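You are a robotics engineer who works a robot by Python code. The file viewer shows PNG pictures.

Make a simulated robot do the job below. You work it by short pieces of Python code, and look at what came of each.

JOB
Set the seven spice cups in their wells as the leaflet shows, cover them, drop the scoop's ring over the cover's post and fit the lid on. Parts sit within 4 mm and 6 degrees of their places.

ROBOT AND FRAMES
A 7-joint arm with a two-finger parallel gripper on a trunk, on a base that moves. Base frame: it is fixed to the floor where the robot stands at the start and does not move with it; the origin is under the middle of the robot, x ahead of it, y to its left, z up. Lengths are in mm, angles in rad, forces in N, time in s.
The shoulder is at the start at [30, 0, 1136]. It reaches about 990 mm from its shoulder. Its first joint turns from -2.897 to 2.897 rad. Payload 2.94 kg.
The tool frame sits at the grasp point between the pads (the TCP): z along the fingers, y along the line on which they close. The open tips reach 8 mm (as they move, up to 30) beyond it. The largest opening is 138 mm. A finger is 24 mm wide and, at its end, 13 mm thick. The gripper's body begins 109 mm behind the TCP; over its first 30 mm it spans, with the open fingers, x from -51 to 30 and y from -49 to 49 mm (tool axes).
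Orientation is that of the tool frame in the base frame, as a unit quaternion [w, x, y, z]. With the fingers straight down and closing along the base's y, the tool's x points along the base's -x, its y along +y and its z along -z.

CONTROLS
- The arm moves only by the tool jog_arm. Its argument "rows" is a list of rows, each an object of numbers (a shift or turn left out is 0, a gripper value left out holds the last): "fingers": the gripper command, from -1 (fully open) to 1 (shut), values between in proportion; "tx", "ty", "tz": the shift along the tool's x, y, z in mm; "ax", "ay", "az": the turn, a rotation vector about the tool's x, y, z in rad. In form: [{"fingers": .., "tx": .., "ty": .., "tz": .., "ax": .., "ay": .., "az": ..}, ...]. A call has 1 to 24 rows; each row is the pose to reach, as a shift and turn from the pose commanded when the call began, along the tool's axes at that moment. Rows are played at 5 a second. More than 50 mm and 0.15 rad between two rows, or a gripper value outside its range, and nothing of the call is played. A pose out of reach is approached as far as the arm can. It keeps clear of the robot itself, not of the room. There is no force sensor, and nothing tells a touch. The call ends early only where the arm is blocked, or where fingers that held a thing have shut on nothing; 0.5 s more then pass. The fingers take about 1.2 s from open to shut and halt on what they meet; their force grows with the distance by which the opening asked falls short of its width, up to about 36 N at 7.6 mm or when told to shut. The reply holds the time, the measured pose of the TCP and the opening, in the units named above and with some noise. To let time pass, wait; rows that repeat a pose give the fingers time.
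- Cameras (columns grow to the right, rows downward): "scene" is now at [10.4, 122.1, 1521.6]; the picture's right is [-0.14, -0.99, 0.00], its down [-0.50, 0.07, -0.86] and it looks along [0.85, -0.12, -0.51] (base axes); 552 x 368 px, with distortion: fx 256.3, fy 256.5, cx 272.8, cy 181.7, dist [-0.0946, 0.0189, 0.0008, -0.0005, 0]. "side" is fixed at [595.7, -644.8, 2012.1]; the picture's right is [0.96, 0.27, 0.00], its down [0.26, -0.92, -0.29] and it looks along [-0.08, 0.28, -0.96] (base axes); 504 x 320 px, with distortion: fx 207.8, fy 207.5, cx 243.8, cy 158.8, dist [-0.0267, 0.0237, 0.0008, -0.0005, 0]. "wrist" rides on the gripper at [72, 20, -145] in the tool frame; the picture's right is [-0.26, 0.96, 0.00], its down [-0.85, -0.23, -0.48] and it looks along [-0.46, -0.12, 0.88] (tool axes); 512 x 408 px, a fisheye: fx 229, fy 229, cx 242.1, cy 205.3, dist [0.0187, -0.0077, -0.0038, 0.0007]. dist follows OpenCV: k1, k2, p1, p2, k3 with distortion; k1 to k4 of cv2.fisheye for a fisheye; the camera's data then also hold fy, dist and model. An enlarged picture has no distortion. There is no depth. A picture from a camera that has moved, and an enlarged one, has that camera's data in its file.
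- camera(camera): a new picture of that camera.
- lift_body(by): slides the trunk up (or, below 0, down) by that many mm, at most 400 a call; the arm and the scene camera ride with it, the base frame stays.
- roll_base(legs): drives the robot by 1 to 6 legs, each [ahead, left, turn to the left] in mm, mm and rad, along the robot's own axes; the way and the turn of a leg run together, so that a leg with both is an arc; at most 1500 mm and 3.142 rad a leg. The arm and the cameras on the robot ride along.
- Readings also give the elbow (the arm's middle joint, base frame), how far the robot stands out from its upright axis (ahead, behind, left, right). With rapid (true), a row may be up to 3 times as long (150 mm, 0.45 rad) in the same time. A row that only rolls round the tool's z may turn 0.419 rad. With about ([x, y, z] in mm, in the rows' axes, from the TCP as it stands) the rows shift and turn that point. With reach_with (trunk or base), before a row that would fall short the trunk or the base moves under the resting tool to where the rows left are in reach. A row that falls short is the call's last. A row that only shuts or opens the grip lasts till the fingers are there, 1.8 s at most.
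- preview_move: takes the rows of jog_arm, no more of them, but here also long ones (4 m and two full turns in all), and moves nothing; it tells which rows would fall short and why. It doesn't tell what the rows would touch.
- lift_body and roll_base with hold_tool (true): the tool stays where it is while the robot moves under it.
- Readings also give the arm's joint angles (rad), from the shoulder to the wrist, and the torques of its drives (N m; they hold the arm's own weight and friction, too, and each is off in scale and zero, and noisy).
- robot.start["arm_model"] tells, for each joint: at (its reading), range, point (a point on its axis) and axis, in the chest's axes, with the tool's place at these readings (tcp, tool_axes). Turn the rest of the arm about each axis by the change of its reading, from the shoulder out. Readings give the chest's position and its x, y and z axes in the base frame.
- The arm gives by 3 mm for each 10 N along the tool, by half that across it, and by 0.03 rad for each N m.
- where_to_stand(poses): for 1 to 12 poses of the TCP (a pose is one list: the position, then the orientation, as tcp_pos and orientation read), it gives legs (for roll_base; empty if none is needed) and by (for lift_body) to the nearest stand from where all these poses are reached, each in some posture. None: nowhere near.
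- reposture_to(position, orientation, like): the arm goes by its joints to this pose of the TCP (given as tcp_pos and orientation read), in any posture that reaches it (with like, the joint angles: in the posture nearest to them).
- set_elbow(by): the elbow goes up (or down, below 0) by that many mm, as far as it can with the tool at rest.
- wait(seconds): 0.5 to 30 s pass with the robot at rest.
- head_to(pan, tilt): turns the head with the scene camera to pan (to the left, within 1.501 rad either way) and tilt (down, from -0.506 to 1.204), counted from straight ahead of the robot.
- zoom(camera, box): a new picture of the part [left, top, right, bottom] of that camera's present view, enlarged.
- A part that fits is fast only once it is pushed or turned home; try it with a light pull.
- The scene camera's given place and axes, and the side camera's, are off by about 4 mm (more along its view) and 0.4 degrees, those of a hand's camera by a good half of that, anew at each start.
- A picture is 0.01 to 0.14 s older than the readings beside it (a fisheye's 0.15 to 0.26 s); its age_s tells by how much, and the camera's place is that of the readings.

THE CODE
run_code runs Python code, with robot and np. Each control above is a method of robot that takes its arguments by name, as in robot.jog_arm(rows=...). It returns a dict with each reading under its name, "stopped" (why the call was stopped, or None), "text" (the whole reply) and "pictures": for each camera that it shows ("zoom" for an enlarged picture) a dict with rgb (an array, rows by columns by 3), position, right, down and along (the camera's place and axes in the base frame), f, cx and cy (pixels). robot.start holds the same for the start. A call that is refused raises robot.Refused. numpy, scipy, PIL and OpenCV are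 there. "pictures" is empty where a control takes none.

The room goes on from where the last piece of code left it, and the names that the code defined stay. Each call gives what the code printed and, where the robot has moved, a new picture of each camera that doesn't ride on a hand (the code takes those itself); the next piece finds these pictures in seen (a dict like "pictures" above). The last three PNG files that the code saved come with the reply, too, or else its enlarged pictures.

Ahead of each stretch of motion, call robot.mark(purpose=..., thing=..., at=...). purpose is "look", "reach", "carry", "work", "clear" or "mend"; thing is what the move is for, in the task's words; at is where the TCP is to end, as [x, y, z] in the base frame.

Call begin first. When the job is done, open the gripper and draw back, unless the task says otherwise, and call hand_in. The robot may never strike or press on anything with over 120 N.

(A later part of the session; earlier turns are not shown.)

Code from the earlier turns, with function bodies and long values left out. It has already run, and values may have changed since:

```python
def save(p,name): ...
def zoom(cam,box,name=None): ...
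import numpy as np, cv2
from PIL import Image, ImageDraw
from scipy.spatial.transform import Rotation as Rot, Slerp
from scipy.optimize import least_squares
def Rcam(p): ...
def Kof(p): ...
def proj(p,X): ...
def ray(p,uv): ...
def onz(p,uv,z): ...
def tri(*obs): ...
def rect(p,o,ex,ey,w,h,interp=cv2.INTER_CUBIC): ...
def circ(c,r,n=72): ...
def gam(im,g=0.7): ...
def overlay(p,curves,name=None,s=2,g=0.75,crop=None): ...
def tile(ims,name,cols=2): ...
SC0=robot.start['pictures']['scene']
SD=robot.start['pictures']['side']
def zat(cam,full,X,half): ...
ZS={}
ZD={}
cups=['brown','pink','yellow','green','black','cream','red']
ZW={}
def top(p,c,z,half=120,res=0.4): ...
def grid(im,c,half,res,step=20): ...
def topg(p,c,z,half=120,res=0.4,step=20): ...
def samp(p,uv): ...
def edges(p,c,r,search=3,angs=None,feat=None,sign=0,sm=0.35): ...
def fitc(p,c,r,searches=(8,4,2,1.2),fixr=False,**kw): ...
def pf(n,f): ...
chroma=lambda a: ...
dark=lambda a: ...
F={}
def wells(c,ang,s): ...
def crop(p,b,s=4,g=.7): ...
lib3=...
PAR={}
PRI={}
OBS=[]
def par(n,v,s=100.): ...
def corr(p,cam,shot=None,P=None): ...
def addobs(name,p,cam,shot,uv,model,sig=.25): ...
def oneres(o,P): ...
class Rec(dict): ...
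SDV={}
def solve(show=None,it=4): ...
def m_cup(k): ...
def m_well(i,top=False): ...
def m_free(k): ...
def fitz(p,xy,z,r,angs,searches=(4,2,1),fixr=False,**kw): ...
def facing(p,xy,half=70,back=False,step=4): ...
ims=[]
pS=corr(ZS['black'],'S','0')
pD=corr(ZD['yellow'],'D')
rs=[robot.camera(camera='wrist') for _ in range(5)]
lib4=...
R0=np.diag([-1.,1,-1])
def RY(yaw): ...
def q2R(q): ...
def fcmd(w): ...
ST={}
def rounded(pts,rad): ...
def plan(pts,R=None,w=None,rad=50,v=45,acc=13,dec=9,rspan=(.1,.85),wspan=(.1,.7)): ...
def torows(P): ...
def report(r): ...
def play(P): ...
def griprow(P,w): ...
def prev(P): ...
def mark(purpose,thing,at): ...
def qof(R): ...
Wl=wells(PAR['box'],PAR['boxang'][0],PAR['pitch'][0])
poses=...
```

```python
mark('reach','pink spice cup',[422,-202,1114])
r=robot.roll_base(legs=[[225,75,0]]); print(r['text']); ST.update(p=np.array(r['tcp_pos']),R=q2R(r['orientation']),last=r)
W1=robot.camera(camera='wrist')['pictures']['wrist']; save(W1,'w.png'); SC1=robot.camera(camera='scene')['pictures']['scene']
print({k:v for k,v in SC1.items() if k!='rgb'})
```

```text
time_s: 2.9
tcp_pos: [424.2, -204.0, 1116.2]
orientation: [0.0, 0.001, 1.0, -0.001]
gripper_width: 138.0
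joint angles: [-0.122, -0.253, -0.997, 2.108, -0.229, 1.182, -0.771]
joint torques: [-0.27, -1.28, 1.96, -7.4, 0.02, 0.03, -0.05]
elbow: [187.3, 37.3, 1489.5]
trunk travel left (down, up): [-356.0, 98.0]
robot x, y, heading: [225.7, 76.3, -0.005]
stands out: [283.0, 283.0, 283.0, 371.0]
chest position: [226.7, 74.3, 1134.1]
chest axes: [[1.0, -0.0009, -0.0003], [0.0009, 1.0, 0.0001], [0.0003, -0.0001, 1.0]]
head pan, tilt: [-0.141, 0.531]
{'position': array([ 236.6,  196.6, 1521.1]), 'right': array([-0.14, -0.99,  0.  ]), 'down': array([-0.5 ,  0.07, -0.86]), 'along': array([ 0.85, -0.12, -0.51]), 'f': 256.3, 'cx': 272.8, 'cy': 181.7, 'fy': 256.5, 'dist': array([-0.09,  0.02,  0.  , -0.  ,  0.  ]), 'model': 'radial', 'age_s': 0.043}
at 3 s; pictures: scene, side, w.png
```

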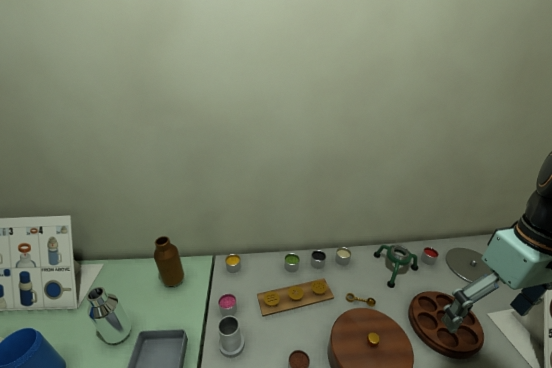

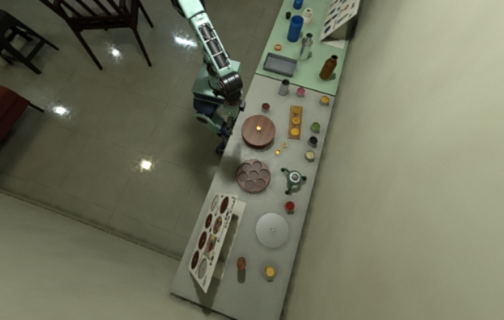

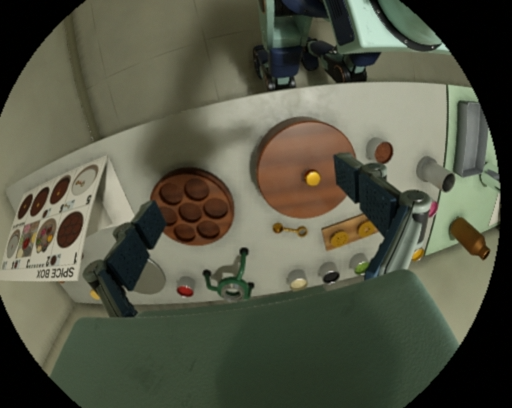

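```python
lib5=r'''
CAMN=dict(S='scene',D='side',W='wrist')
def full(cam): return robot.camera(camera=CAMN[cam])['pictures'][CAMN[cam]]
def zobj(cam,fp,c,r,minhalf=None):
    uv=proj(corr(fp,cam),circ(c,r)); lo,hi=uv.min(0),uv.max(0); m=(lo+hi)/2; H,W=fp['rgb'].shape[:2]
    h=np.maximum((hi-lo)/2,np.array(dict(S=(40,27),D=(40,26),W=(40,40))[cam]))
    b=[max(0,m[0]-h[0]),max(0,m[1]-h[1]),min(W,m[0]+h[0]),min(H,m[1]+h[1])]
    return zoom(CAMN[cam],[int(round(x)) for x in b])
def cupfeat(k): return dark if k=='black' else chroma
def see_cup(k,cam,shot,fp,add=True,**kw):
    c=np.r_[PAR[k],PAR['zrim']]; z=zobj(cam,fp,c,42); p=corr(z,cam,shot)
    f=fitc(p,c,PAR['rin'][0],searches=(4,2,1.2),feat=cupfeat(k),sign=-1,**kw); pf('%s %s%s d=%s'%(k,cam,shot,f['c'][:2]-c[:2]),f)
    if add: addobs(k,z,cam,shot,f['uv'],m_cup(k),.6 if k in('yellow','cream') else .3)
    return overlay(p,[circ(f['c'],f['r'],36)],s=1)
def see_wells(ids,cam,shot,fp,add=True,minn=45):
    z=zobj(cam,fp,PAR['box'],105); p=corr(z,cam,shot); L=[]
    for i in ids:
        c,r=m_well(i)(PAR); f=fitc(p,c,r,searches=(3,1.5,.8)); pf('well%d %s%s d=%s'%(i,cam,shot,f['c'][:2]-c[:2]),f); L.append(circ(f['c'],f['r'],36))
        if add and f['n']>=minn: addobs('well%d'%i,z,cam,shot,f['uv'],m_well(i))
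    return overlay(p,L,s=1)
'''
open('lib5.py','w').write(lib5); exec(lib5)
ims=[see_wells(range(7),'W','1',W1)]+[see_cup(k,'W','1',W1) for k in ('brown','red','black')]+[see_cup(k,'S','1',SC1) for k in ('pink','yellow','green','black','red')]
tile(ims,'a.png',3); solve(); print({k:v for k,v in PAR.items() if k.startswith('shot')})
z=zoom('wrist',[5,160,110,280]); Image.fromarray(gam(z['rgb'][::-1,::-1])).resize((1024,1024),Image.BICUBIC).save('b.png')
```

```text
well0 W1 d=[-0.78 -1.18] [ 574.12 -375.47  807.75] r 28.15 n 70 rms 0.25
well1 W1 d=[-0.59 -1.41] [ 630.56 -349.68  807.75] r 28.10 n 68 rms 0.23
well2 W1 d=[-0.74 -1.29] [ 579.75 -313.85  807.75] r 28.23 n 66 rms 0.24
well3 W1 d=[-0.81 -1.03] [ 523.43 -339.62  807.75] r 28.25 n 68 rms 0.27
well4 W1 d=[-0.75 -0.93] [ 517.91 -401.24  807.75] r 28.15 n 70 rms 0.27
well5 W1 d=[-0.93 -1.3 ] [ 568.38 -437.31  807.75] r 28.19 n 62 rms 0.24
well6 W1 d=[-0.63 -1.29] [ 624.93 -411.28  807.75] r 28.04 n 68 rms 0.20
brown W1 d=[ 0.24 -1.79] [534.8   86.71 822.06] r 25.31 n 72 rms 0.12
red W1 d=[-0.59 -1.51] [ 817.16 -493.16  822.06] r 25.17 n 68 rms 0.28
black W1 d=[ 1.52 -1.53] [875.95 -64.94 822.06] r 25.17 n 72 rms 0.16
pink S1 d=[-0.06 -0.27] [733.24 266.06 822.06] r 25.36 n 72 rms 0.11
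yellow S1 d=[-0.32 -0.13] [900.82 246.78 822.06] r 25.55 n 69 rms 0.28
green S1 d=[-0.25 -0.26] [873.88  36.08 822.06] r 25.27 n 72 rms 0.25
black S1 d=[-0.21  0.02] [874.21 -63.39 822.06] r 25.22 n 72 rms 0.14
red S1 d=[-0.17  0.16] [ 817.58 -491.49  822.06] r 25.16 n 63 rms 0.26
camS [0.58 2.03 5.51 6.91 2.13 2.  ] +- [1.71 1.78 2.23 1.08 1.69 1.1 ]
camD [-2.45 -2.82  3.12 -3.39 -2.4   0.85] +- [2.15 2.05 2.65 1.28 1.58 1.68]
camW [-0.27  1.42 -1.21  2.54 -5.45 -2.54] +- [1.44 1.49 2.17 0.94 1.18 1.53]
zrim [823.53] +- [2.42]
rin [25.01] +- [0.07]
box [ 573.29 -374.62  809.44] +- [1.86 1.59 2.39]
boxang [-5.24] +- [0.1]
pitch [61.73] +- [0.14]
rwell [27.78 29.02] +- [0.07 0.08]
brown [533.83  86.14] +- [1.92 1.73]
pink [732.14 263.17] +- [2.22 2.09]
yellow [899.21 243.68] +- [2.47 2.21]
green [872.05  33.9 ] +- [2.31 1.92]
black [872.33 -65.36] +- [2.28 1.83]
cream [ 871.34 -162.52] +- [2.26 1.82]
red [ 815.12 -491.73] +- [2.19 1.84]
lid [ 531.19 -100.73  852.    100.61] +- [1.86 1.59 2.37 0.3 ]
ring [ 710.79 -127.18  793.01   13.91] +- [2.07 1.69 2.5  0.27]
bowl [ 681.77 -185.87  791.96   13.94] +- [2.04 1.69 2.48 0.4 ]
cover [ 752.64 -643.37  790.8    92.54] +- [2.21 1.99 2.55 0.39]
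worst [(0.69, 'cream', 'S', '0'), (0.55, 'yellow', 'S', '0'), (0.47, 'brown', 'D', '0'), (0.46, 'well3', 'W', '1')]
{'shotS0': array([ 0.01, -0.01,  0.14,  0.  , -0.  ,  0.  ]), 'shotW0': array([-0.23, -0.02, -0.23, -0.  , -0.  ,  0.  ]), 'shotW1': array([ 0.22,  0.09,  0.21,  0.  ,  0.  , -0.  ]), 'shotS1': array([ 0.  ,  0.05, -0.1 , -0.  ,  0.  , -0.  ])}
at 3 s; pictures: a.png, b.png
```

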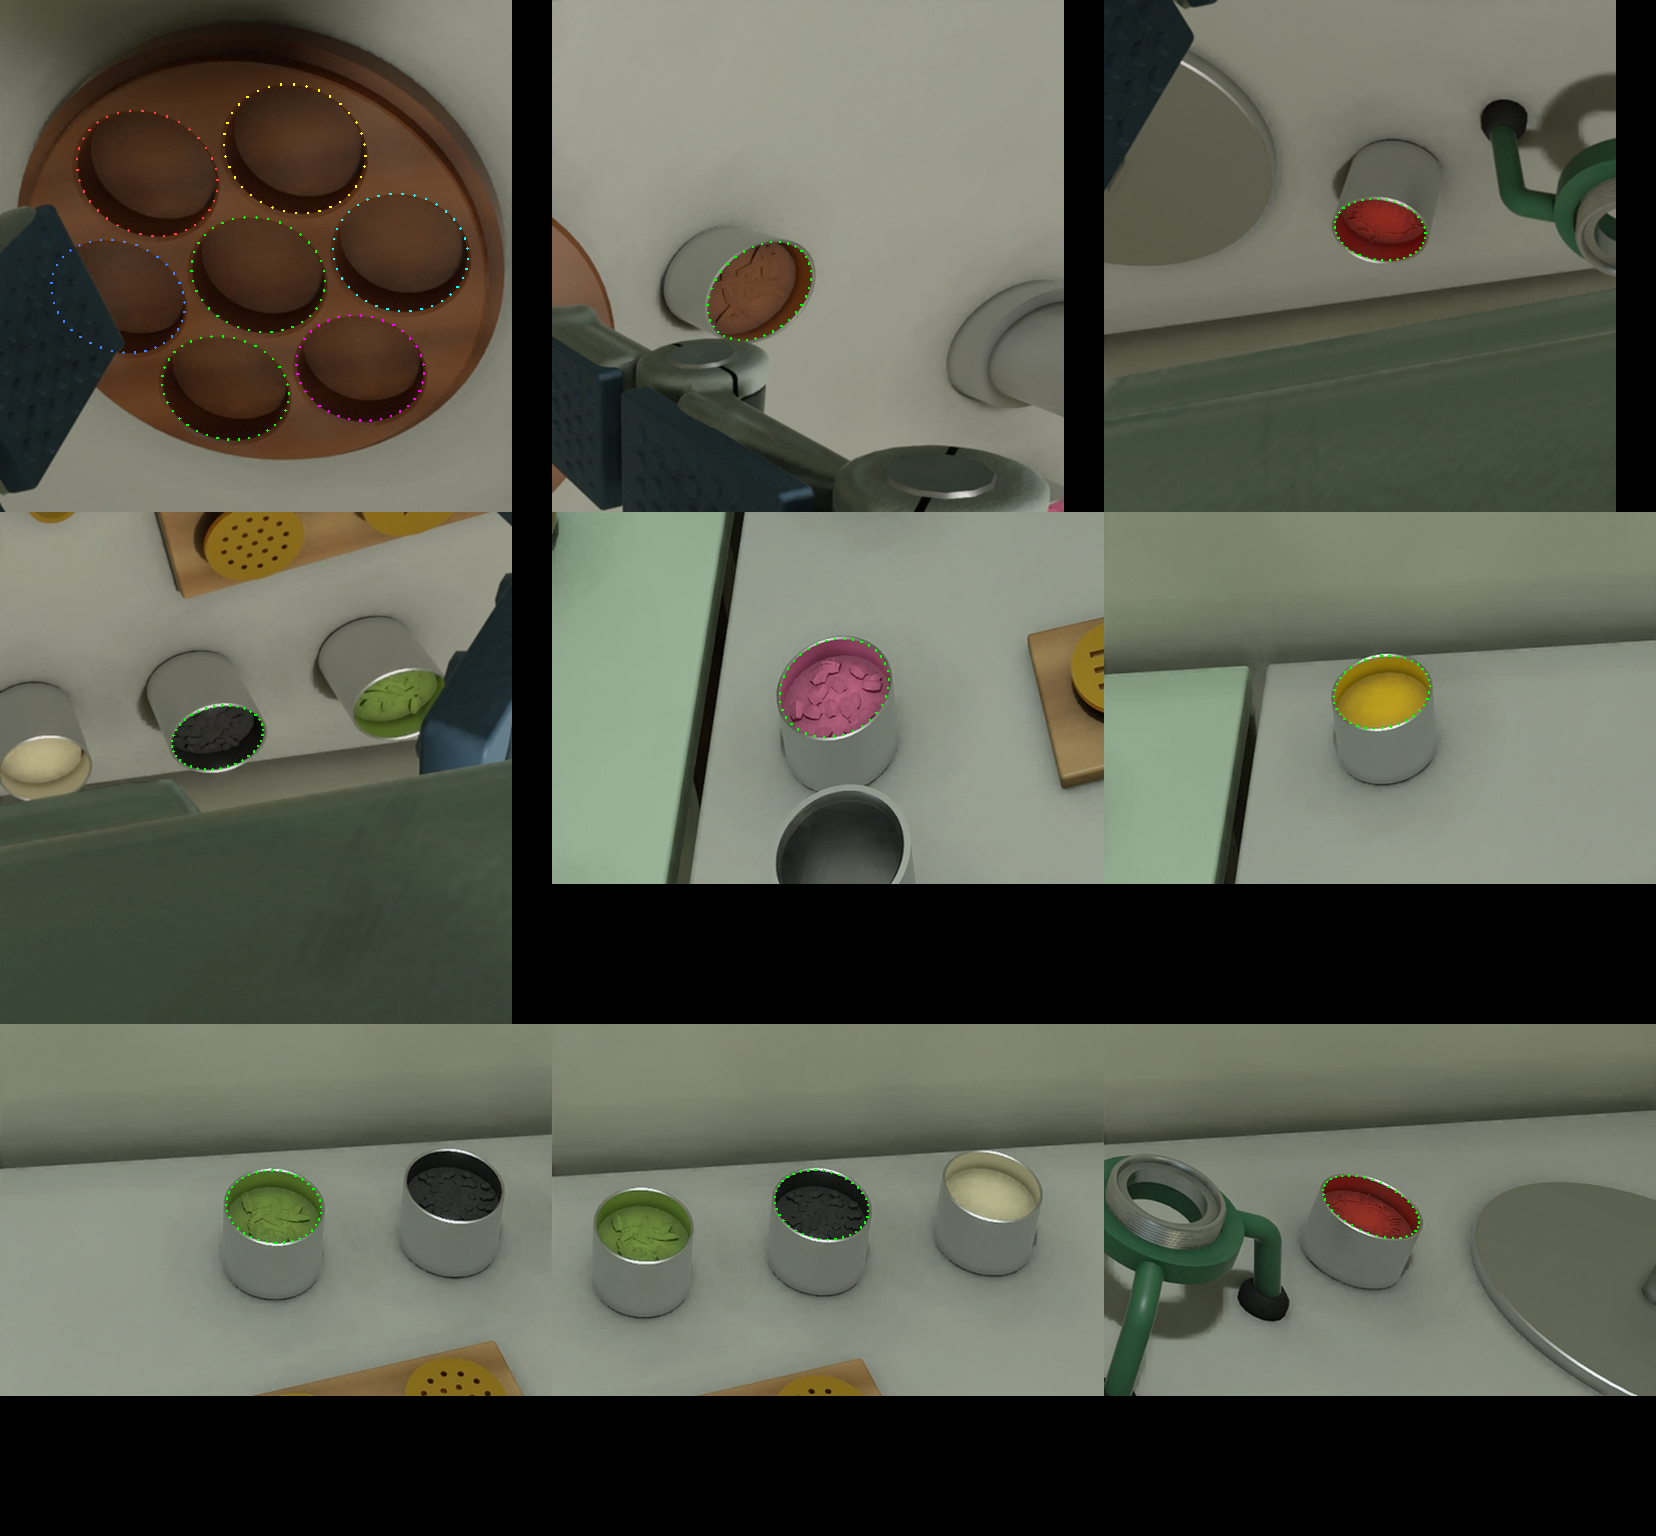

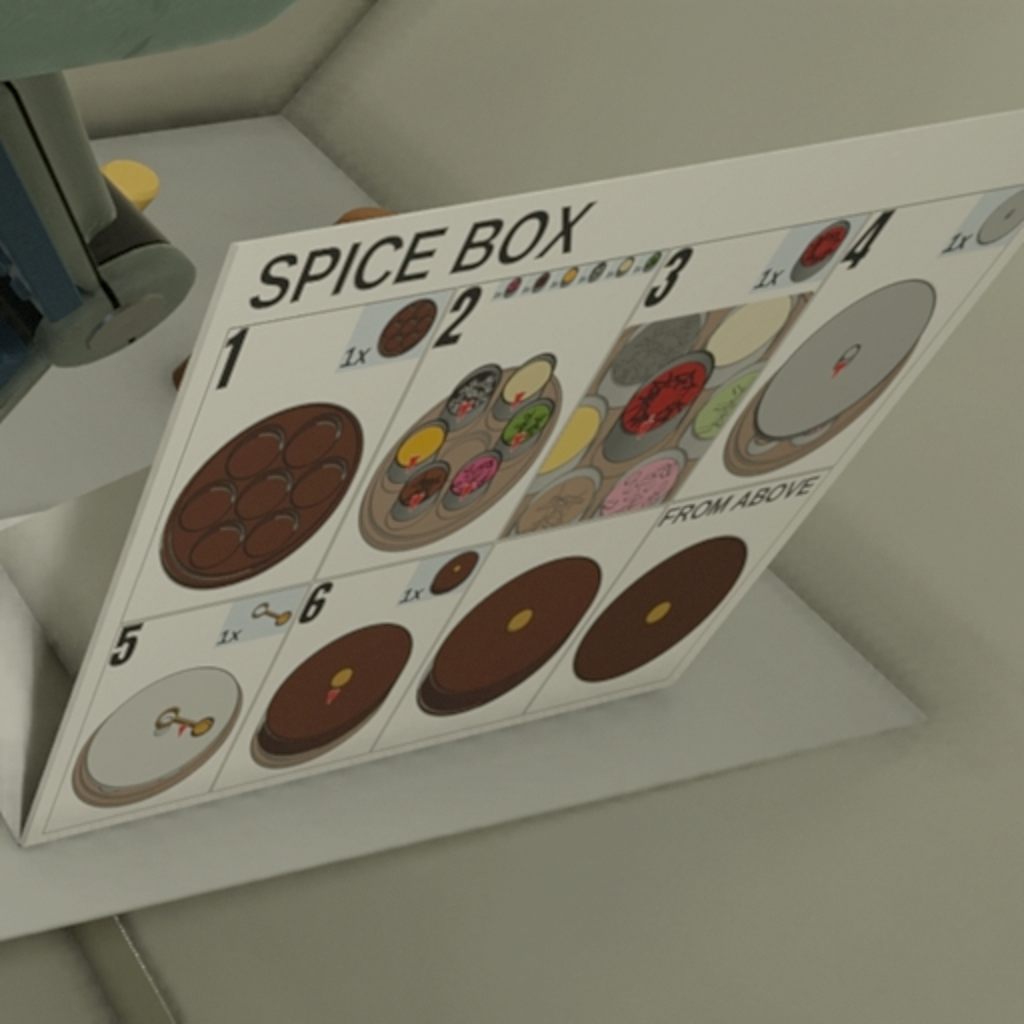

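```python
x,y=PAR['pink']
P=plan([[x,y,960],[x,y,872]],RY(-5),w=76,rad=70); prev(P)
mark('reach','pink spice cup',[x,y,835]); r=play(P); print(r['text'])
W2=full('W'); save(W2,'w.png')
```

```text
19 rows: every row is in reach
t 7.1 tcp [732.9, 263.5, 872.3] err [0.76 0.33 0.3 ] mrad [ 1.91 -2.09 -0.76] w 75.6 q [-0.564, 0.719, -0.248, 1.726, 0.25, 0.726, 0.274] stopped None
time_s: 7.1
tcp_pos: [732.9, 263.5, 872.3]
orientation: [0.001, 0.044, 0.999, 0.001]
gripper_width: 75.6
joint angles: [-0.564, 0.719, -0.248, 1.726, 0.25, 0.726, 0.274]
joint torques: [-0.19, -18.38, -1.36, -5.37, 0.03, -0.08, 0.01]
elbow: [480.1, 207.0, 1385.8]
joints allow a turn about the tool's z of: [3.316, -4.189]
trunk travel left (down, up): [-356.0, 98.0]
robot x, y, heading: [223.6, 77.0, -0.0]
stands out: [559.0, 283.0, 283.0, 283.0]
chest position: [227.1, 74.6, 1133.9]
chest axes: [[1.0, -0.0009, 0.0001], [0.0009, 1.0, 0.0], [-0.0001, 0.0, 1.0]]
head pan, tilt: [-0.141, 0.531]
at 7 s; pictures: scene, side, w.png
```

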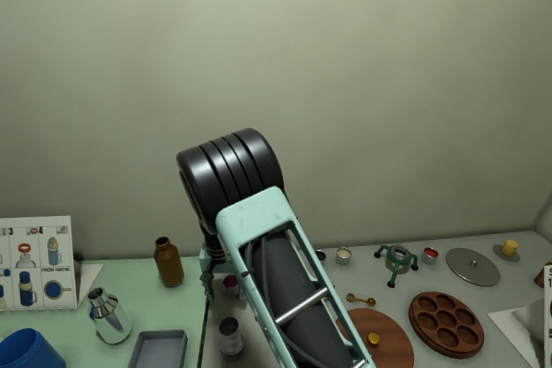

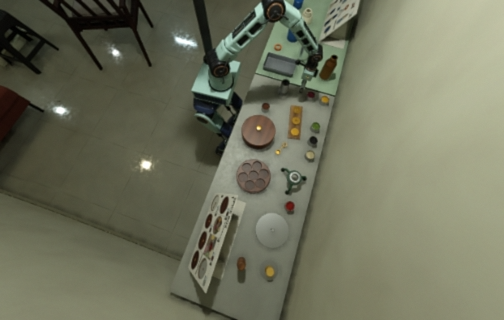

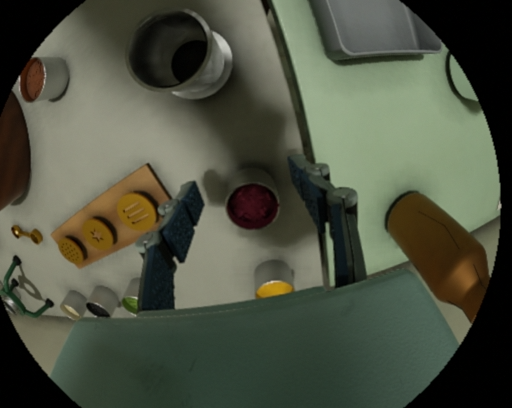

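```python
def oneres(o,P):
    name,p,cam,shot,uv,model,sig=o; c,r=model(P); X=onz(corr(p,cam,shot,P),uv,c[2])
    e=np.hypot(X[:,0]-c[0],X[:,1]-c[1])-r
    return (e-.6*e.mean())/(sig*np.sqrt(len(uv)/4))
SC2=full('S')
ims=[see_cup(k,'W','2',W2) for k in ('pink','brown')]+[see_wells(range(7),'S','2',SC2)]
solve()
zf=zoom('wrist',[140,130,350,270]); zd=zat('side',SD,[732,263,880],26); zs=zat('scene',SC2,[732,283,850],27)
tile(ims+[gam(zd['rgb']),gam(zs['rgb'])],'a.png',3)
Image.fromarray(gam(zf['rgb'],.55)).resize((1536,1536),Image.BICUBIC).save('b.png')
```

```text
pink W2 d=[-0.88 -1.  ] [731.27 262.16 823.53] r 24.71 n 38 rms 0.33
brown W2 d=[2.73 1.52] [536.55  87.65 823.53] r 25.06 n 72 rms 0.24
well0 S2 d=[0.54 0.24] [ 573.82 -374.38  809.44] r 27.76 n 66 rms 0.18
well1 S2 d=[0.57 0.22] [ 629.91 -348.55  809.44] r 27.70 n 69 rms 0.19
well2 S2 d=[0.53 0.36] [ 579.46 -312.79  809.44] r 27.83 n 68 rms 0.22
well3 S2 d=[0.55 0.29] [ 523.42 -338.71  809.44] r 27.81 n 69 rms 0.20
well4 S2 d=[0.52 0.22] [ 517.75 -400.25  809.44] r 27.81 n 68 rms 0.19
well5 S2 d=[0.53 0.17] [ 568.18 -435.93  809.44] r 27.76 n 69 rms 0.19
well6 S2 d=[0.54 0.2 ] [ 624.25 -410.04  809.44] r 27.73 n 69 rms 0.22
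camS [1.   3.05 4.73 6.9  3.07 2.  ] +- [1.58 1.75 2.1  0.96 1.06 0.79]
camD [-2.35 -2.03  2.23 -3.52 -3.7   1.69] +- [2.07 1.95 2.24 1.26 1.42 0.97]
camW [ 0.15  1.21 -2.27  4.11 -8.33 -1.88] +- [1.43 1.48 2.11 0.84 0.88 0.93]
zrim [822.61] +- [2.01]
rin [25.04] +- [0.09]
box [ 572.07 -375.89  808.58] +- [1.64 1.44 1.99]
boxang [-5.28] +- [0.06]
pitch [61.82] +- [0.07]
rwell [27.8  29.06] +- [0.07 0.13]
brown [533.    85.48] +- [1.68 1.46]
pink [731.26 262.21] +- [1.72 1.51]
yellow [898.38 242.59] +- [1.77 1.54]
green [871.24  32.72] +- [1.7  1.46]
black [871.43 -66.61] +- [1.69 1.45]
cream [ 870.34 -163.76] +- [1.71 1.48]
red [ 814.15 -493.42] +- [1.7  1.49]
lid [ 530.08 -101.66  851.23  100.61] +- [1.68 1.46 2.03 0.46]
ring [ 709.77 -128.38  792.07   13.83] +- [1.71 1.46 2.1  0.53]
bowl [ 680.71 -187.14  791.28   13.7 ] +- [1.72 1.5  2.15 0.65]
cover [ 751.44 -645.06  789.85   92.69] +- [1.77 1.59 2.17 0.66]
worst [(0.44, 'cream', 'S', '0'), (0.41, 'yellow', 'D', '0'), (0.39, 'pink', 'W', '2'), (0.36, 'cream', 'D', '0')]
at 7 s; pictures: a.png, b.png
```

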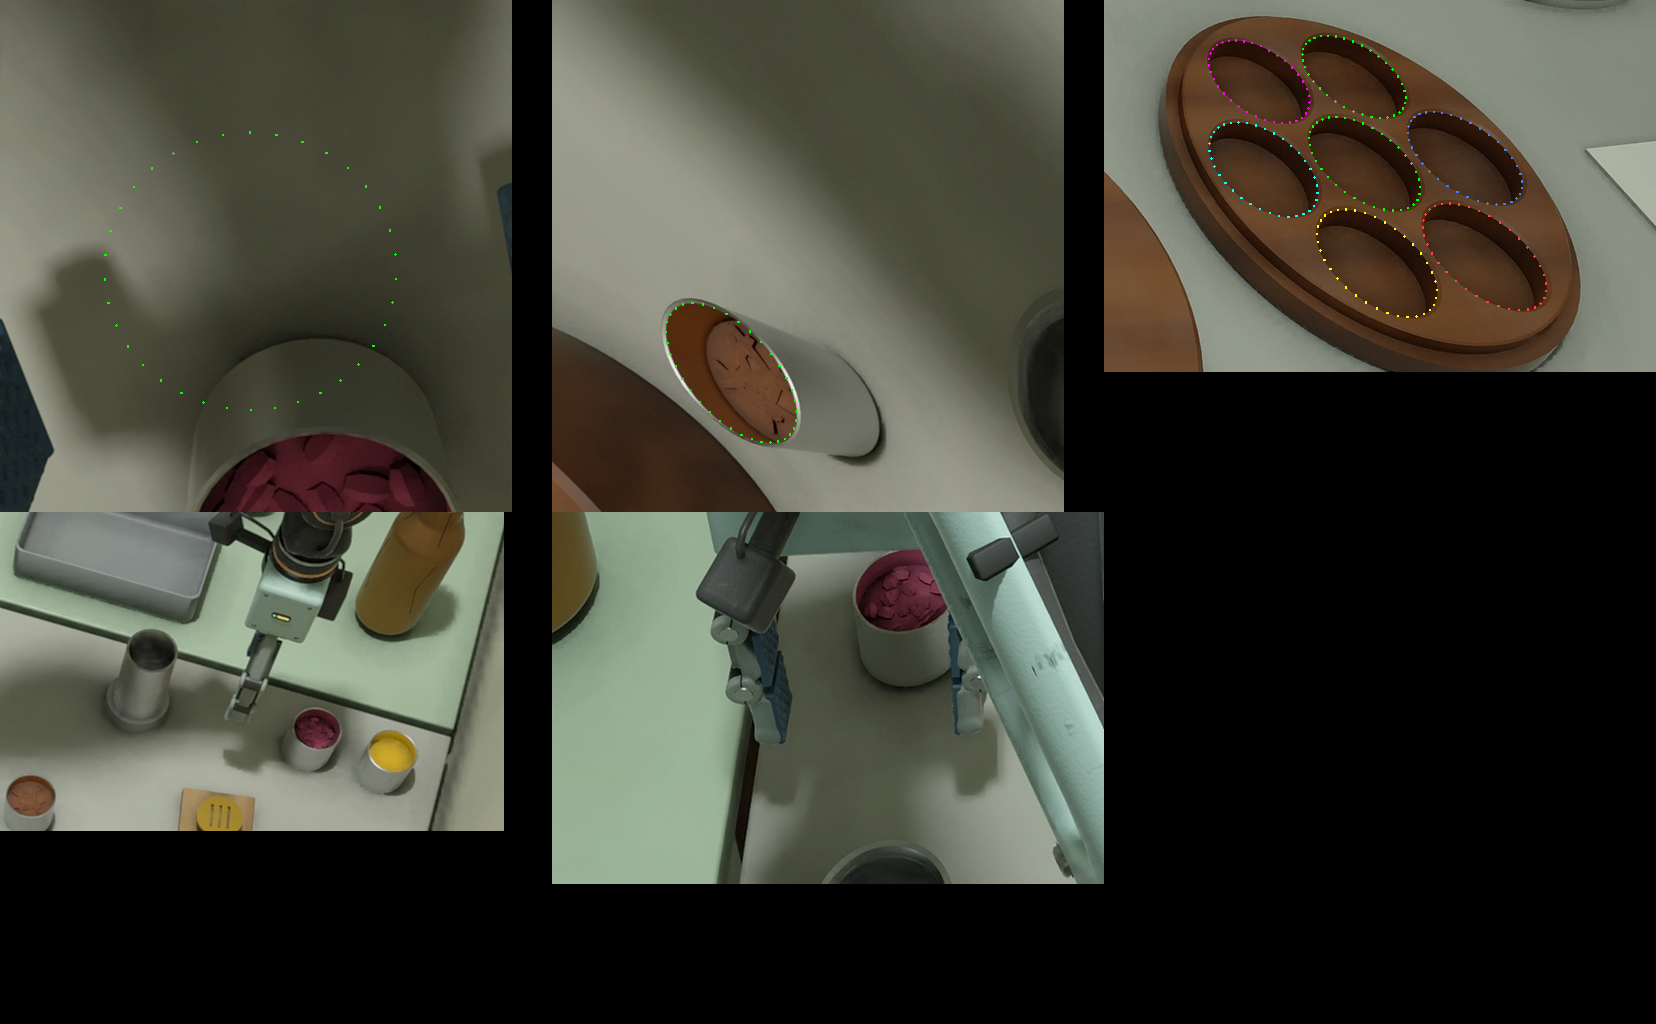

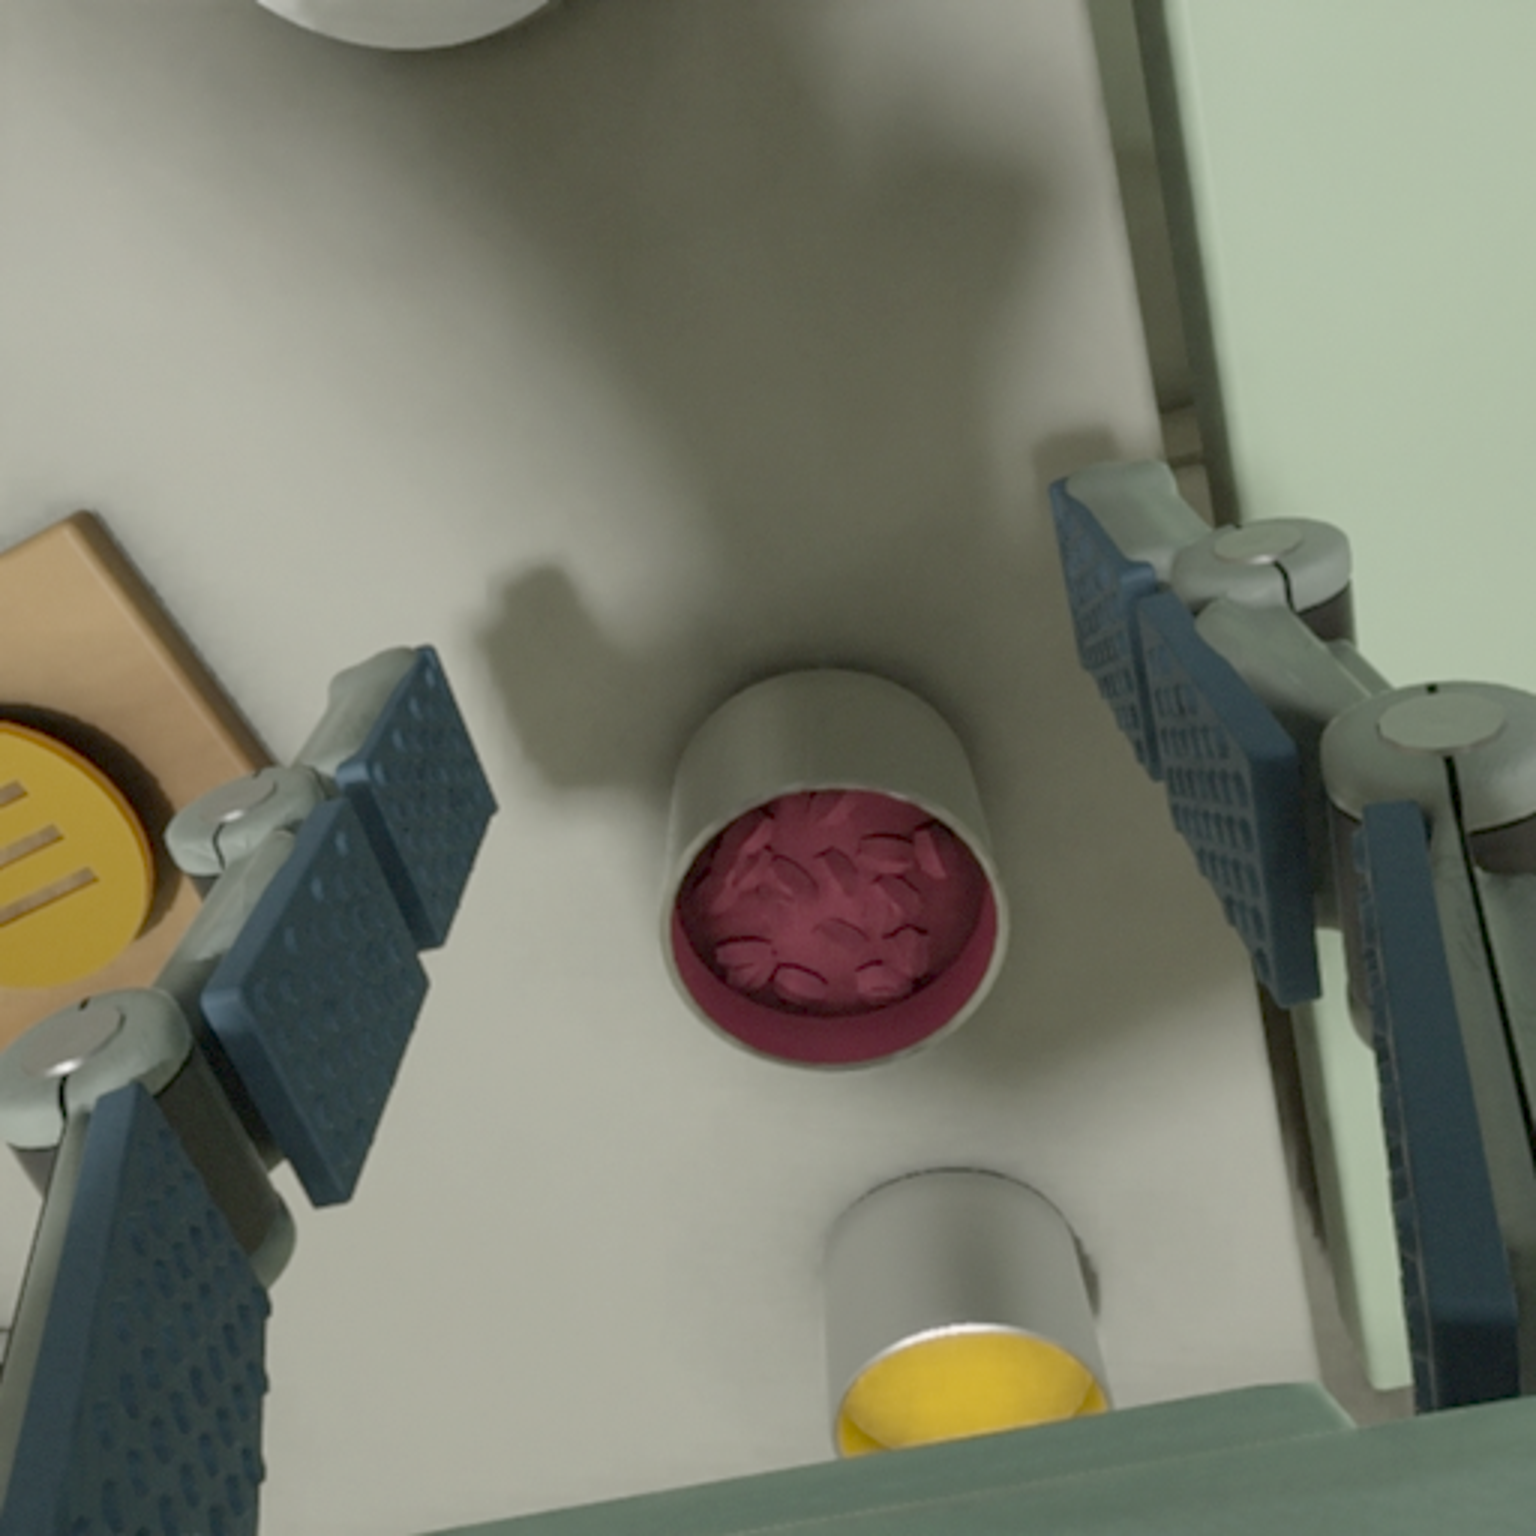

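```python
OBS[:]=[o for o in OBS if (o[0],o[2],o[3])!=('pink','W','2')]
solve(show=['camW'])
c=onz(corr(zf,'W','2'),[834/3,927/3],PAR['zrim'][0])[0]; print(c)
par('pink2',c[:2])
ims=[see_cup('pink2','W','2',W2),see_cup('pink2','D','2',SD)]
for k in cups:
    if k!='pink': see_cup(k,'D','2',SD,add=False)
solve()
D2=full('D'); df=np.abs(D2['rgb'].astype(int)-SD['rgb']).astype(np.uint8)
ims.append(Image.fromarray(gam(df)).crop([170,40,360,300]).resize((380,520)))
tile(ims,'a.png',3)
def tool(r=None):
    r=r or ST['last']; return np.array(r['tcp_pos']),q2R(r['orientation'])
T,R=tool(); p=corr(zf,'W','2'); o=R.T@(p['position']-T)
for n,uv,sg in (('L front',[431,646],-1),('L back',[497,808],-1),('R front',[1049,486],1),('R back',[1080,662],1)):
    d=R.T@ray(p,(np.array(uv)+.5)/3-.5)[0]
    print(n,'on y',o+d*(sg*75.6/2-o[1])/d[1],'on x',o+d*((12 if 'front' in n else -12)-o[0])/d[0])
```

```text
camW [-0.18  1.37 -0.94  2.99 -6.84 -1.31] +- [1.43 1.48 2.14 0.9  0.98 0.94]
worst [(0.43, 'cream', 'S', '0'), (0.38, 'yellow', 'D', '0'), (0.36, 'cream', 'D', '0'), (0.34, 'brown', 'D', '0')]
[787.05 256.39 821.91]
pink2 W2 d=[ 0.75 -0.53] [787.8  255.86 821.91] r 25.34 n 70 rms 0.04
pink2 D2 d=[-1.77 -0.38] [785.28 256.02 821.91] r 24.31 n 36 rms 0.38
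brown D2 d=[0.09 0.32] [535.03  86.59 821.91] r 24.81 n 67 rms 0.29
yellow D2 d=[ 0.19 -0.71] [901.7  243.02 821.91] r 25.29 n 48 rms 0.33
green D2 d=[ 0.19 -0.06] [874.22  33.3  821.91] r 24.87 n 70 rms 0.24
black D2 d=[-0.31 -0.32] [873.83 -66.49 821.91] r 24.73 n 72 rms 0.15
cream D2 d=[ 0.62 -0.09] [ 873.5  -163.59  821.91] r 25.47 n 56 rms 0.32
red D2 d=[-0.07  0.12] [ 816.11 -493.5   821.91] r 24.86 n 72 rms 0.16
camS [-0.21  1.9   5.59  7.76  3.79  3.54] +- [1.58 1.75 2.1  0.95 1.07 0.81]
camD [-3.09 -1.9   0.49 -4.02 -1.26  3.34] +- [2.07 1.94 2.25 1.24 1.42 0.97]
camW [-0.51  1.49 -0.29  2.71 -6.38 -1.06] +- [1.43 1.48 2.11 0.85 0.9  0.94]
zrim [821.77] +- [2.01]
rin [25.08] +- [0.09]
box [ 574.4  -376.06  807.54] +- [1.65 1.44 2.  ]
boxang [-5.38] +- [0.06]
pitch [61.93] +- [0.07]
rwell [27.85 29.12] +- [0.07 0.13]
brown [535.92  86.25] +- [1.69 1.46]
pink [735.42 263.28] +- [1.75 1.51]
yellow [903.02 243.38] +- [1.79 1.54]
green [875.28  32.95] +- [1.72 1.46]
black [875.28 -66.61] +- [1.7  1.45]
cream [ 873.89 -164.  ] +- [1.72 1.48]
red [ 816.75 -494.17] +- [1.71 1.49]
lid [ 532.85 -101.31  850.13  100.91] +- [1.68 1.46 2.03 0.46]
ring [ 713.   -128.24  791.12   13.85] +- [1.72 1.46 2.1  0.53]
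bowl [ 683.74 -187.1   790.29   13.73] +- [1.72 1.5  2.15 0.65]
cover [ 753.77 -646.13  788.61   92.92] +- [1.77 1.59 2.18 0.66]
pink2 [787.31 255.71] +- [1.74 1.51]
worst [(0.6, 'pink2', 'D', '2'), (0.44, 'cream', 'S', '0'), (0.4, 'yellow', 'D', '0'), (0.38, 'brown', 'D', '0')]
L front on y [ 14.21 -37.8   24.72] on x [ 12.   -40.01  31.47]
L back on y [ -9.22 -37.8   25.43] on x [-12.   -39.76  31.42]
R front on y [14.24 37.8  24.68] on x [12.   38.6  31.53]
R back on y [-8.54 37.8  25.3 ] on x [-12.    38.68  32.82]
at 7 s; pictures: a.png
```

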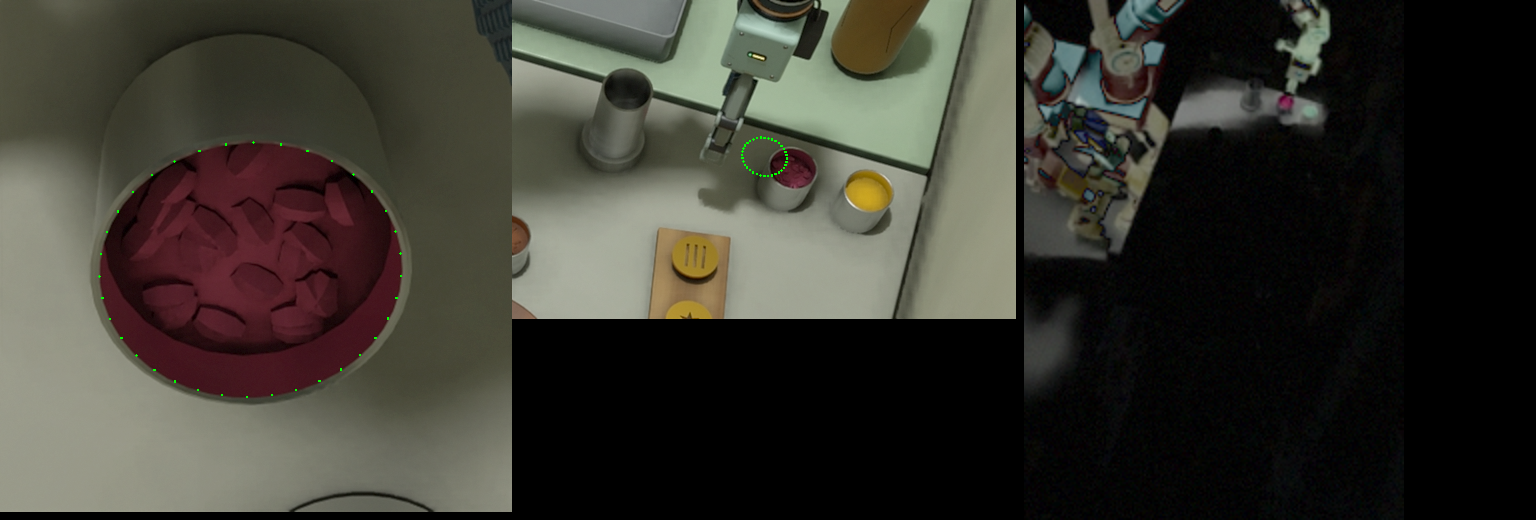

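```python
OBS[:]=[o for o in OBS if o[0]!='pink2']; solve(show=['camW'])
def blob(p,k,c,half=110):
    im=top(p,c,PAR['zrim'][0],half,1.).astype(float); m=(im[...,0]>1.35*im[...,1])&(im[...,2]>im[...,1])
    n,lab,st,ce=cv2.connectedComponentsWithStats(m.astype(np.uint8)); i=1+st[1:,4].argmax()
    return np.array([c[0]+half-ce[i][1],c[1]+half-ce[i][0],PAR['zrim'][0]]),st[i,4]
ims=[]
for cam,fp in (('W',W2),('D',SD),('S',SC2)):
    z=zobj(cam,fp,[810,255,822],60); p=corr(z,cam,'2'); c,a=blob(p,'pink',[810,255]); f=fitc(p,c,25,searches=(5,3,1.5),fixr=True,feat=chroma,sign=-1); pf('%s age %.3f area %d'%(cam,z['age_s'],a),f)
    ims.append(overlay(p,[circ(f['c'],25,36)],s=1))
tile(ims,'a.png',3)
```

```text
camW [-0.18  1.37 -0.94  2.99 -6.84 -1.31] +- [1.43 1.48 2.14 0.9  0.98 0.94]
worst [(0.43, 'cream', 'S', '0'), (0.38, 'yellow', 'D', '0'), (0.36, 'cream', 'D', '0'), (0.34, 'brown', 'D', '0')]
W age 0.221 area 1865 [788.11 255.83 821.91] r 25.00 n 70 rms 0.37
D age 0.051 area 1757 [817.79 250.24 821.91] r 25.00 n 45 rms 0.36
S age 0.031 area 1619 [818.18 250.03 821.91] r 25.00 n 55 rms 0.17
at 7 s; pictures: a.png
```

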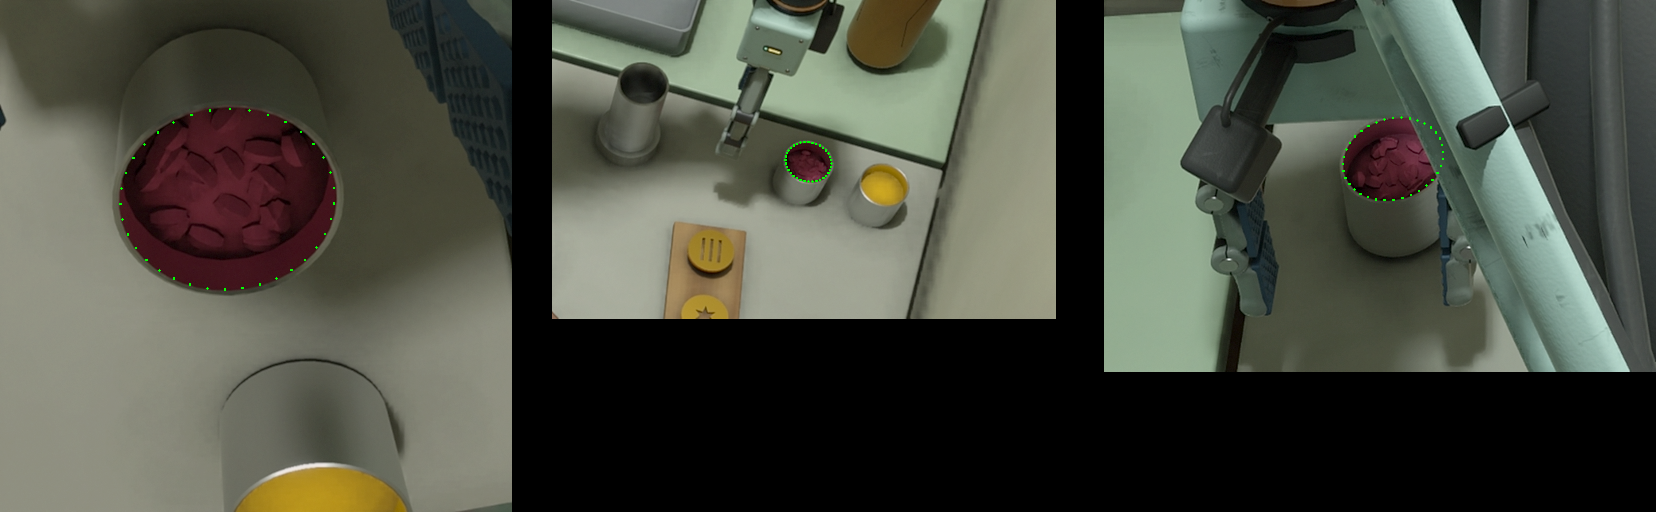

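```python
PAR['pink2'][:]=[818.2,250]; PRI['pink2'][0][:]=[818.2,250]
mark('reach','pink spice cup',[818,250,833]); r=play(plan([[818,250,866]]))
W3=full('W')
ims=[see_cup('pink2','W','3',W3,add=False),see_cup('yellow','W','3',W3),see_cup('brown','W','3',W3),gam(zat('side',SD,[818,250,850],26)['rgb'])]
tile(ims,'a.png',2); save(W3,'w.png')
```

```text
t 9.0 tcp [817.8, 252.0, 865.3] err [-0.2  2.  -0.7] mrad [ 2.   -0.09 -0.76] w 75.6 q [-0.456, 0.895, -0.239, 1.395, 0.244, 0.881, 0.232] stopped None
pink2 W3 d=[ 1.45 -0.21] [819.65 249.79 821.91] r 25.69 n 71 rms 0.04
yellow W3 d=[2.96 0.26] [904.47 243.99 821.91] r 25.79 n 72 rms 0.07
brown W3 d=[-3.21 -3.96] [531.74  82.31 821.91] r 26.23 n 17 rms 0.05
at 9 s; pictures: scene, side, a.png, w.png
```

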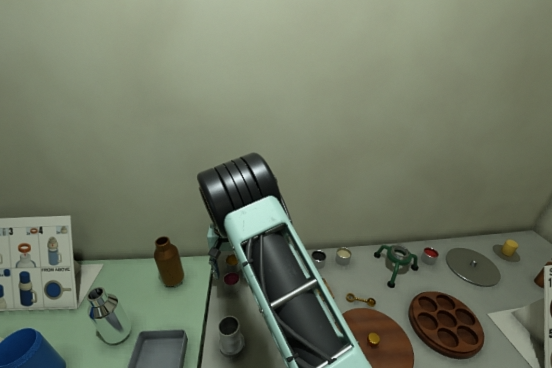

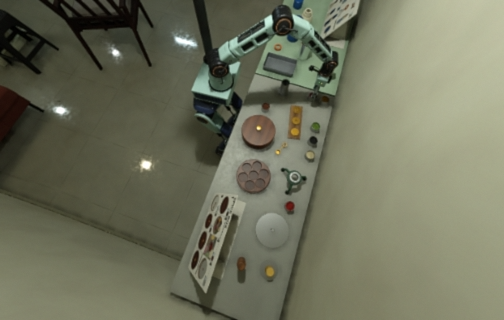

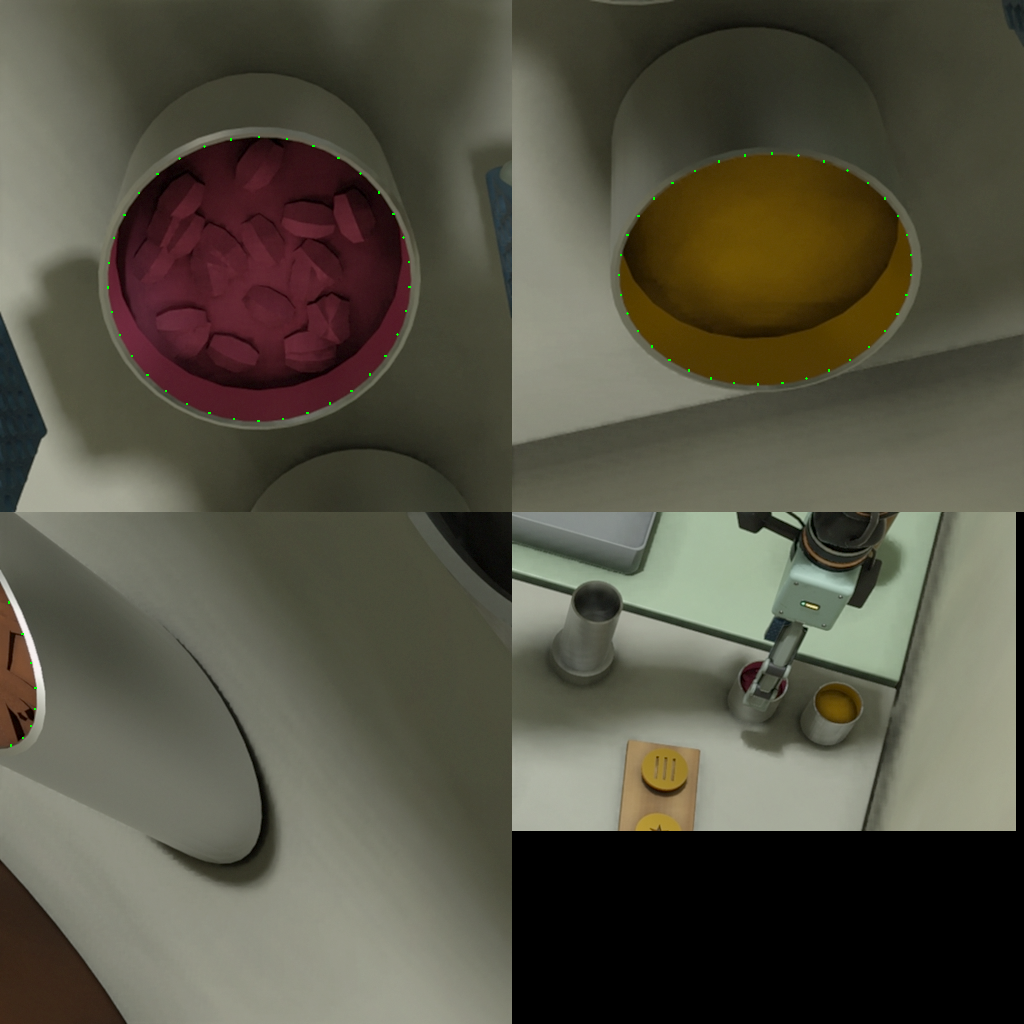

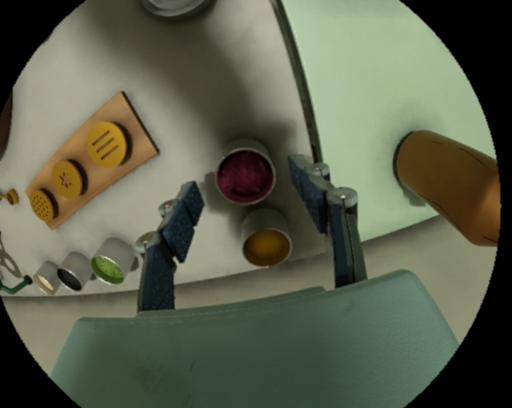

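```python
def drop(name,cam,shot): OBS[:]=[o for o in OBS if (o[0],o[2],o[3])!=(name,cam,shot)]
drop('brown','W','3')
SC3=full('S')
ims=[see_cup(k,'W','3',W3) for k in ('pink2','green','black')]+[see_cup('pink2','S','3',SC3),see_cup('pink2','D','3',SD),see_wells(range(7),'S','3',SC3)]
for k in ('shotW2','shotW3'): PRI[k][1][:]=[.8]*3+[.0015]*3
solve(); print({k:v*[1,1,1,1e3,1e3,1e3] for k,v in PAR.items() if k.startswith('shot')})
tile(ims,'a.png',3)
T,R=tool()
def tips(w,z): return [T+(R@np.array([[x,s*w/2,z] for x in np.linspace(-12,12,5)]+[[12,s*(w/2+t),z] for t in (4,8,13)]).T).T for s in (1,-1)]
zs=zat('scene',SC3,[818,260,840],27); zd=zat('side',SD,[818,250,840],26)
tile([overlay(corr(zs,'S','3'),tips(75.6,25),s=4,crop=[150,90,400,280],g=.55),overlay(corr(zd,'D'),tips(75.6,25),s=6,crop=[190,90,320,220],g=.55)],'b.png')
```

```text
pink2 W3 d=[ 1.45 -0.21] [819.65 249.79 821.91] r 25.69 n 71 rms 0.04
green W3 d=[ 2.56 -3.49] [876.6   29.88 821.91] r 25.62 n 72 rms 0.20
black W3 d=[ 2.8 -4.8] [876.94 -70.97 821.91] r 25.41 n 72 rms 0.23
pink2 S3 d=[-0.07  0.05] [818.13 250.05 821.91] r 25.17 n 70 rms 0.10
pink2 D3 d=[-0.05 -0.17] [818.15 249.83 821.91] r 24.40 n 45 rms 0.29
well0 S3 d=[0.06 0.21] [ 573.88 -375.6   807.72] r 27.84 n 69 rms 0.21
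well1 S3 d=[0.1  0.15] [ 630.18 -349.82  807.72] r 27.78 n 68 rms 0.15
well2 S3 d=[0.05 0.3 ] [ 579.61 -313.87  807.72] r 27.90 n 68 rms 0.20
well3 S3 d=[0.08 0.25] [ 523.38 -339.76  807.72] r 27.89 n 69 rms 0.20
well4 S3 d=[0.06 0.2 ] [ 517.62 -401.45  807.72] r 27.88 n 68 rms 0.20
well5 S3 d=[0.06 0.17] [ 568.13 -437.29  807.72] r 27.84 n 68 rms 0.18
well6 S3 d=[0.06 0.2 ] [ 624.39 -411.42  807.72] r 27.81 n 69 rms 0.22
camS [0.24 1.9  5.16 7.67 2.78 3.08] +- [1.57 1.73 2.1  0.86 1.08 0.77]
camD [-2.91 -1.78  1.07 -3.52 -1.42  2.02] +- [2.05 1.95 2.22 1.22 1.42 1.04]
camW [-0.23  1.45 -0.52  2.45 -6.25 -1.2 ] +- [1.43 1.48 2.12 0.88 0.9  1.  ]
zrim [822.37] +- [2.03]
rin [25.09] +- [0.08]
box [ 574.32 -375.55  808.06] +- [1.67 1.44 2.01]
boxang [-5.33] +- [0.06]
pitch [61.91] +- [0.07]
rwell [27.84 29.1 ] +- [0.06 0.13]
brown [535.38  86.37] +- [1.72 1.48]
pink [734.48 263.62] +- [1.8  1.56]
yellow [902.04 244.03] +- [1.85 1.58]
green [874.49  33.52] +- [1.77 1.5 ]
black [874.63 -65.94] +- [1.75 1.48]
cream [ 873.32 -163.25] +- [1.75 1.5 ]
red [ 816.59 -493.27] +- [1.73 1.5 ]
lid [ 532.46 -101.    850.73  100.84] +- [1.71 1.47 2.04 0.46]
ring [ 712.52 -127.75  791.78   13.83] +- [1.75 1.48 2.12 0.53]
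bowl [ 683.35 -186.58  790.92   13.72] +- [1.75 1.51 2.17 0.65]
cover [ 753.86 -645.17  789.19   92.84] +- [1.79 1.6  2.19 0.66]
pink2 [818.49 250.04] +- [1.8  1.57]
worst [(0.43, 'cream', 'S', '0'), (0.41, 'pink2', 'D', '3'), (0.4, 'yellow', 'D', '0'), (0.36, 'brown', 'D', '0')]
{'shotS0': array([-0.08,  0.08,  0.12,  0.12, -0.24,  0.18]), 'shotW0': array([-0.21,  0.02, -0.2 , -0.45, -0.41,  0.64]), 'shotW1': array([ 0.32,  0.37, -0.04,  0.28,  0.16, -0.89]), 'shotS1': array([-0.03, -0.04, -0.08,  0.19,  0.15,  0.04]), 'shotW2': array([-0.27, -0.11, -0.45,  0.2 , -0.66, -0.13]), 'shotS2': array([ 0.06,  0.01, -0.  , -0.06,  0.09, -0.08]), 'shotW3': array([-0.21, -1.16,  1.37,  0.99, -0.02,  0.71]), 'shotS3': array([ 0.06, -0.02, -0.01, -0.06,  0.06, -0.06])}
at 9 s; pictures: a.png, b.png
```

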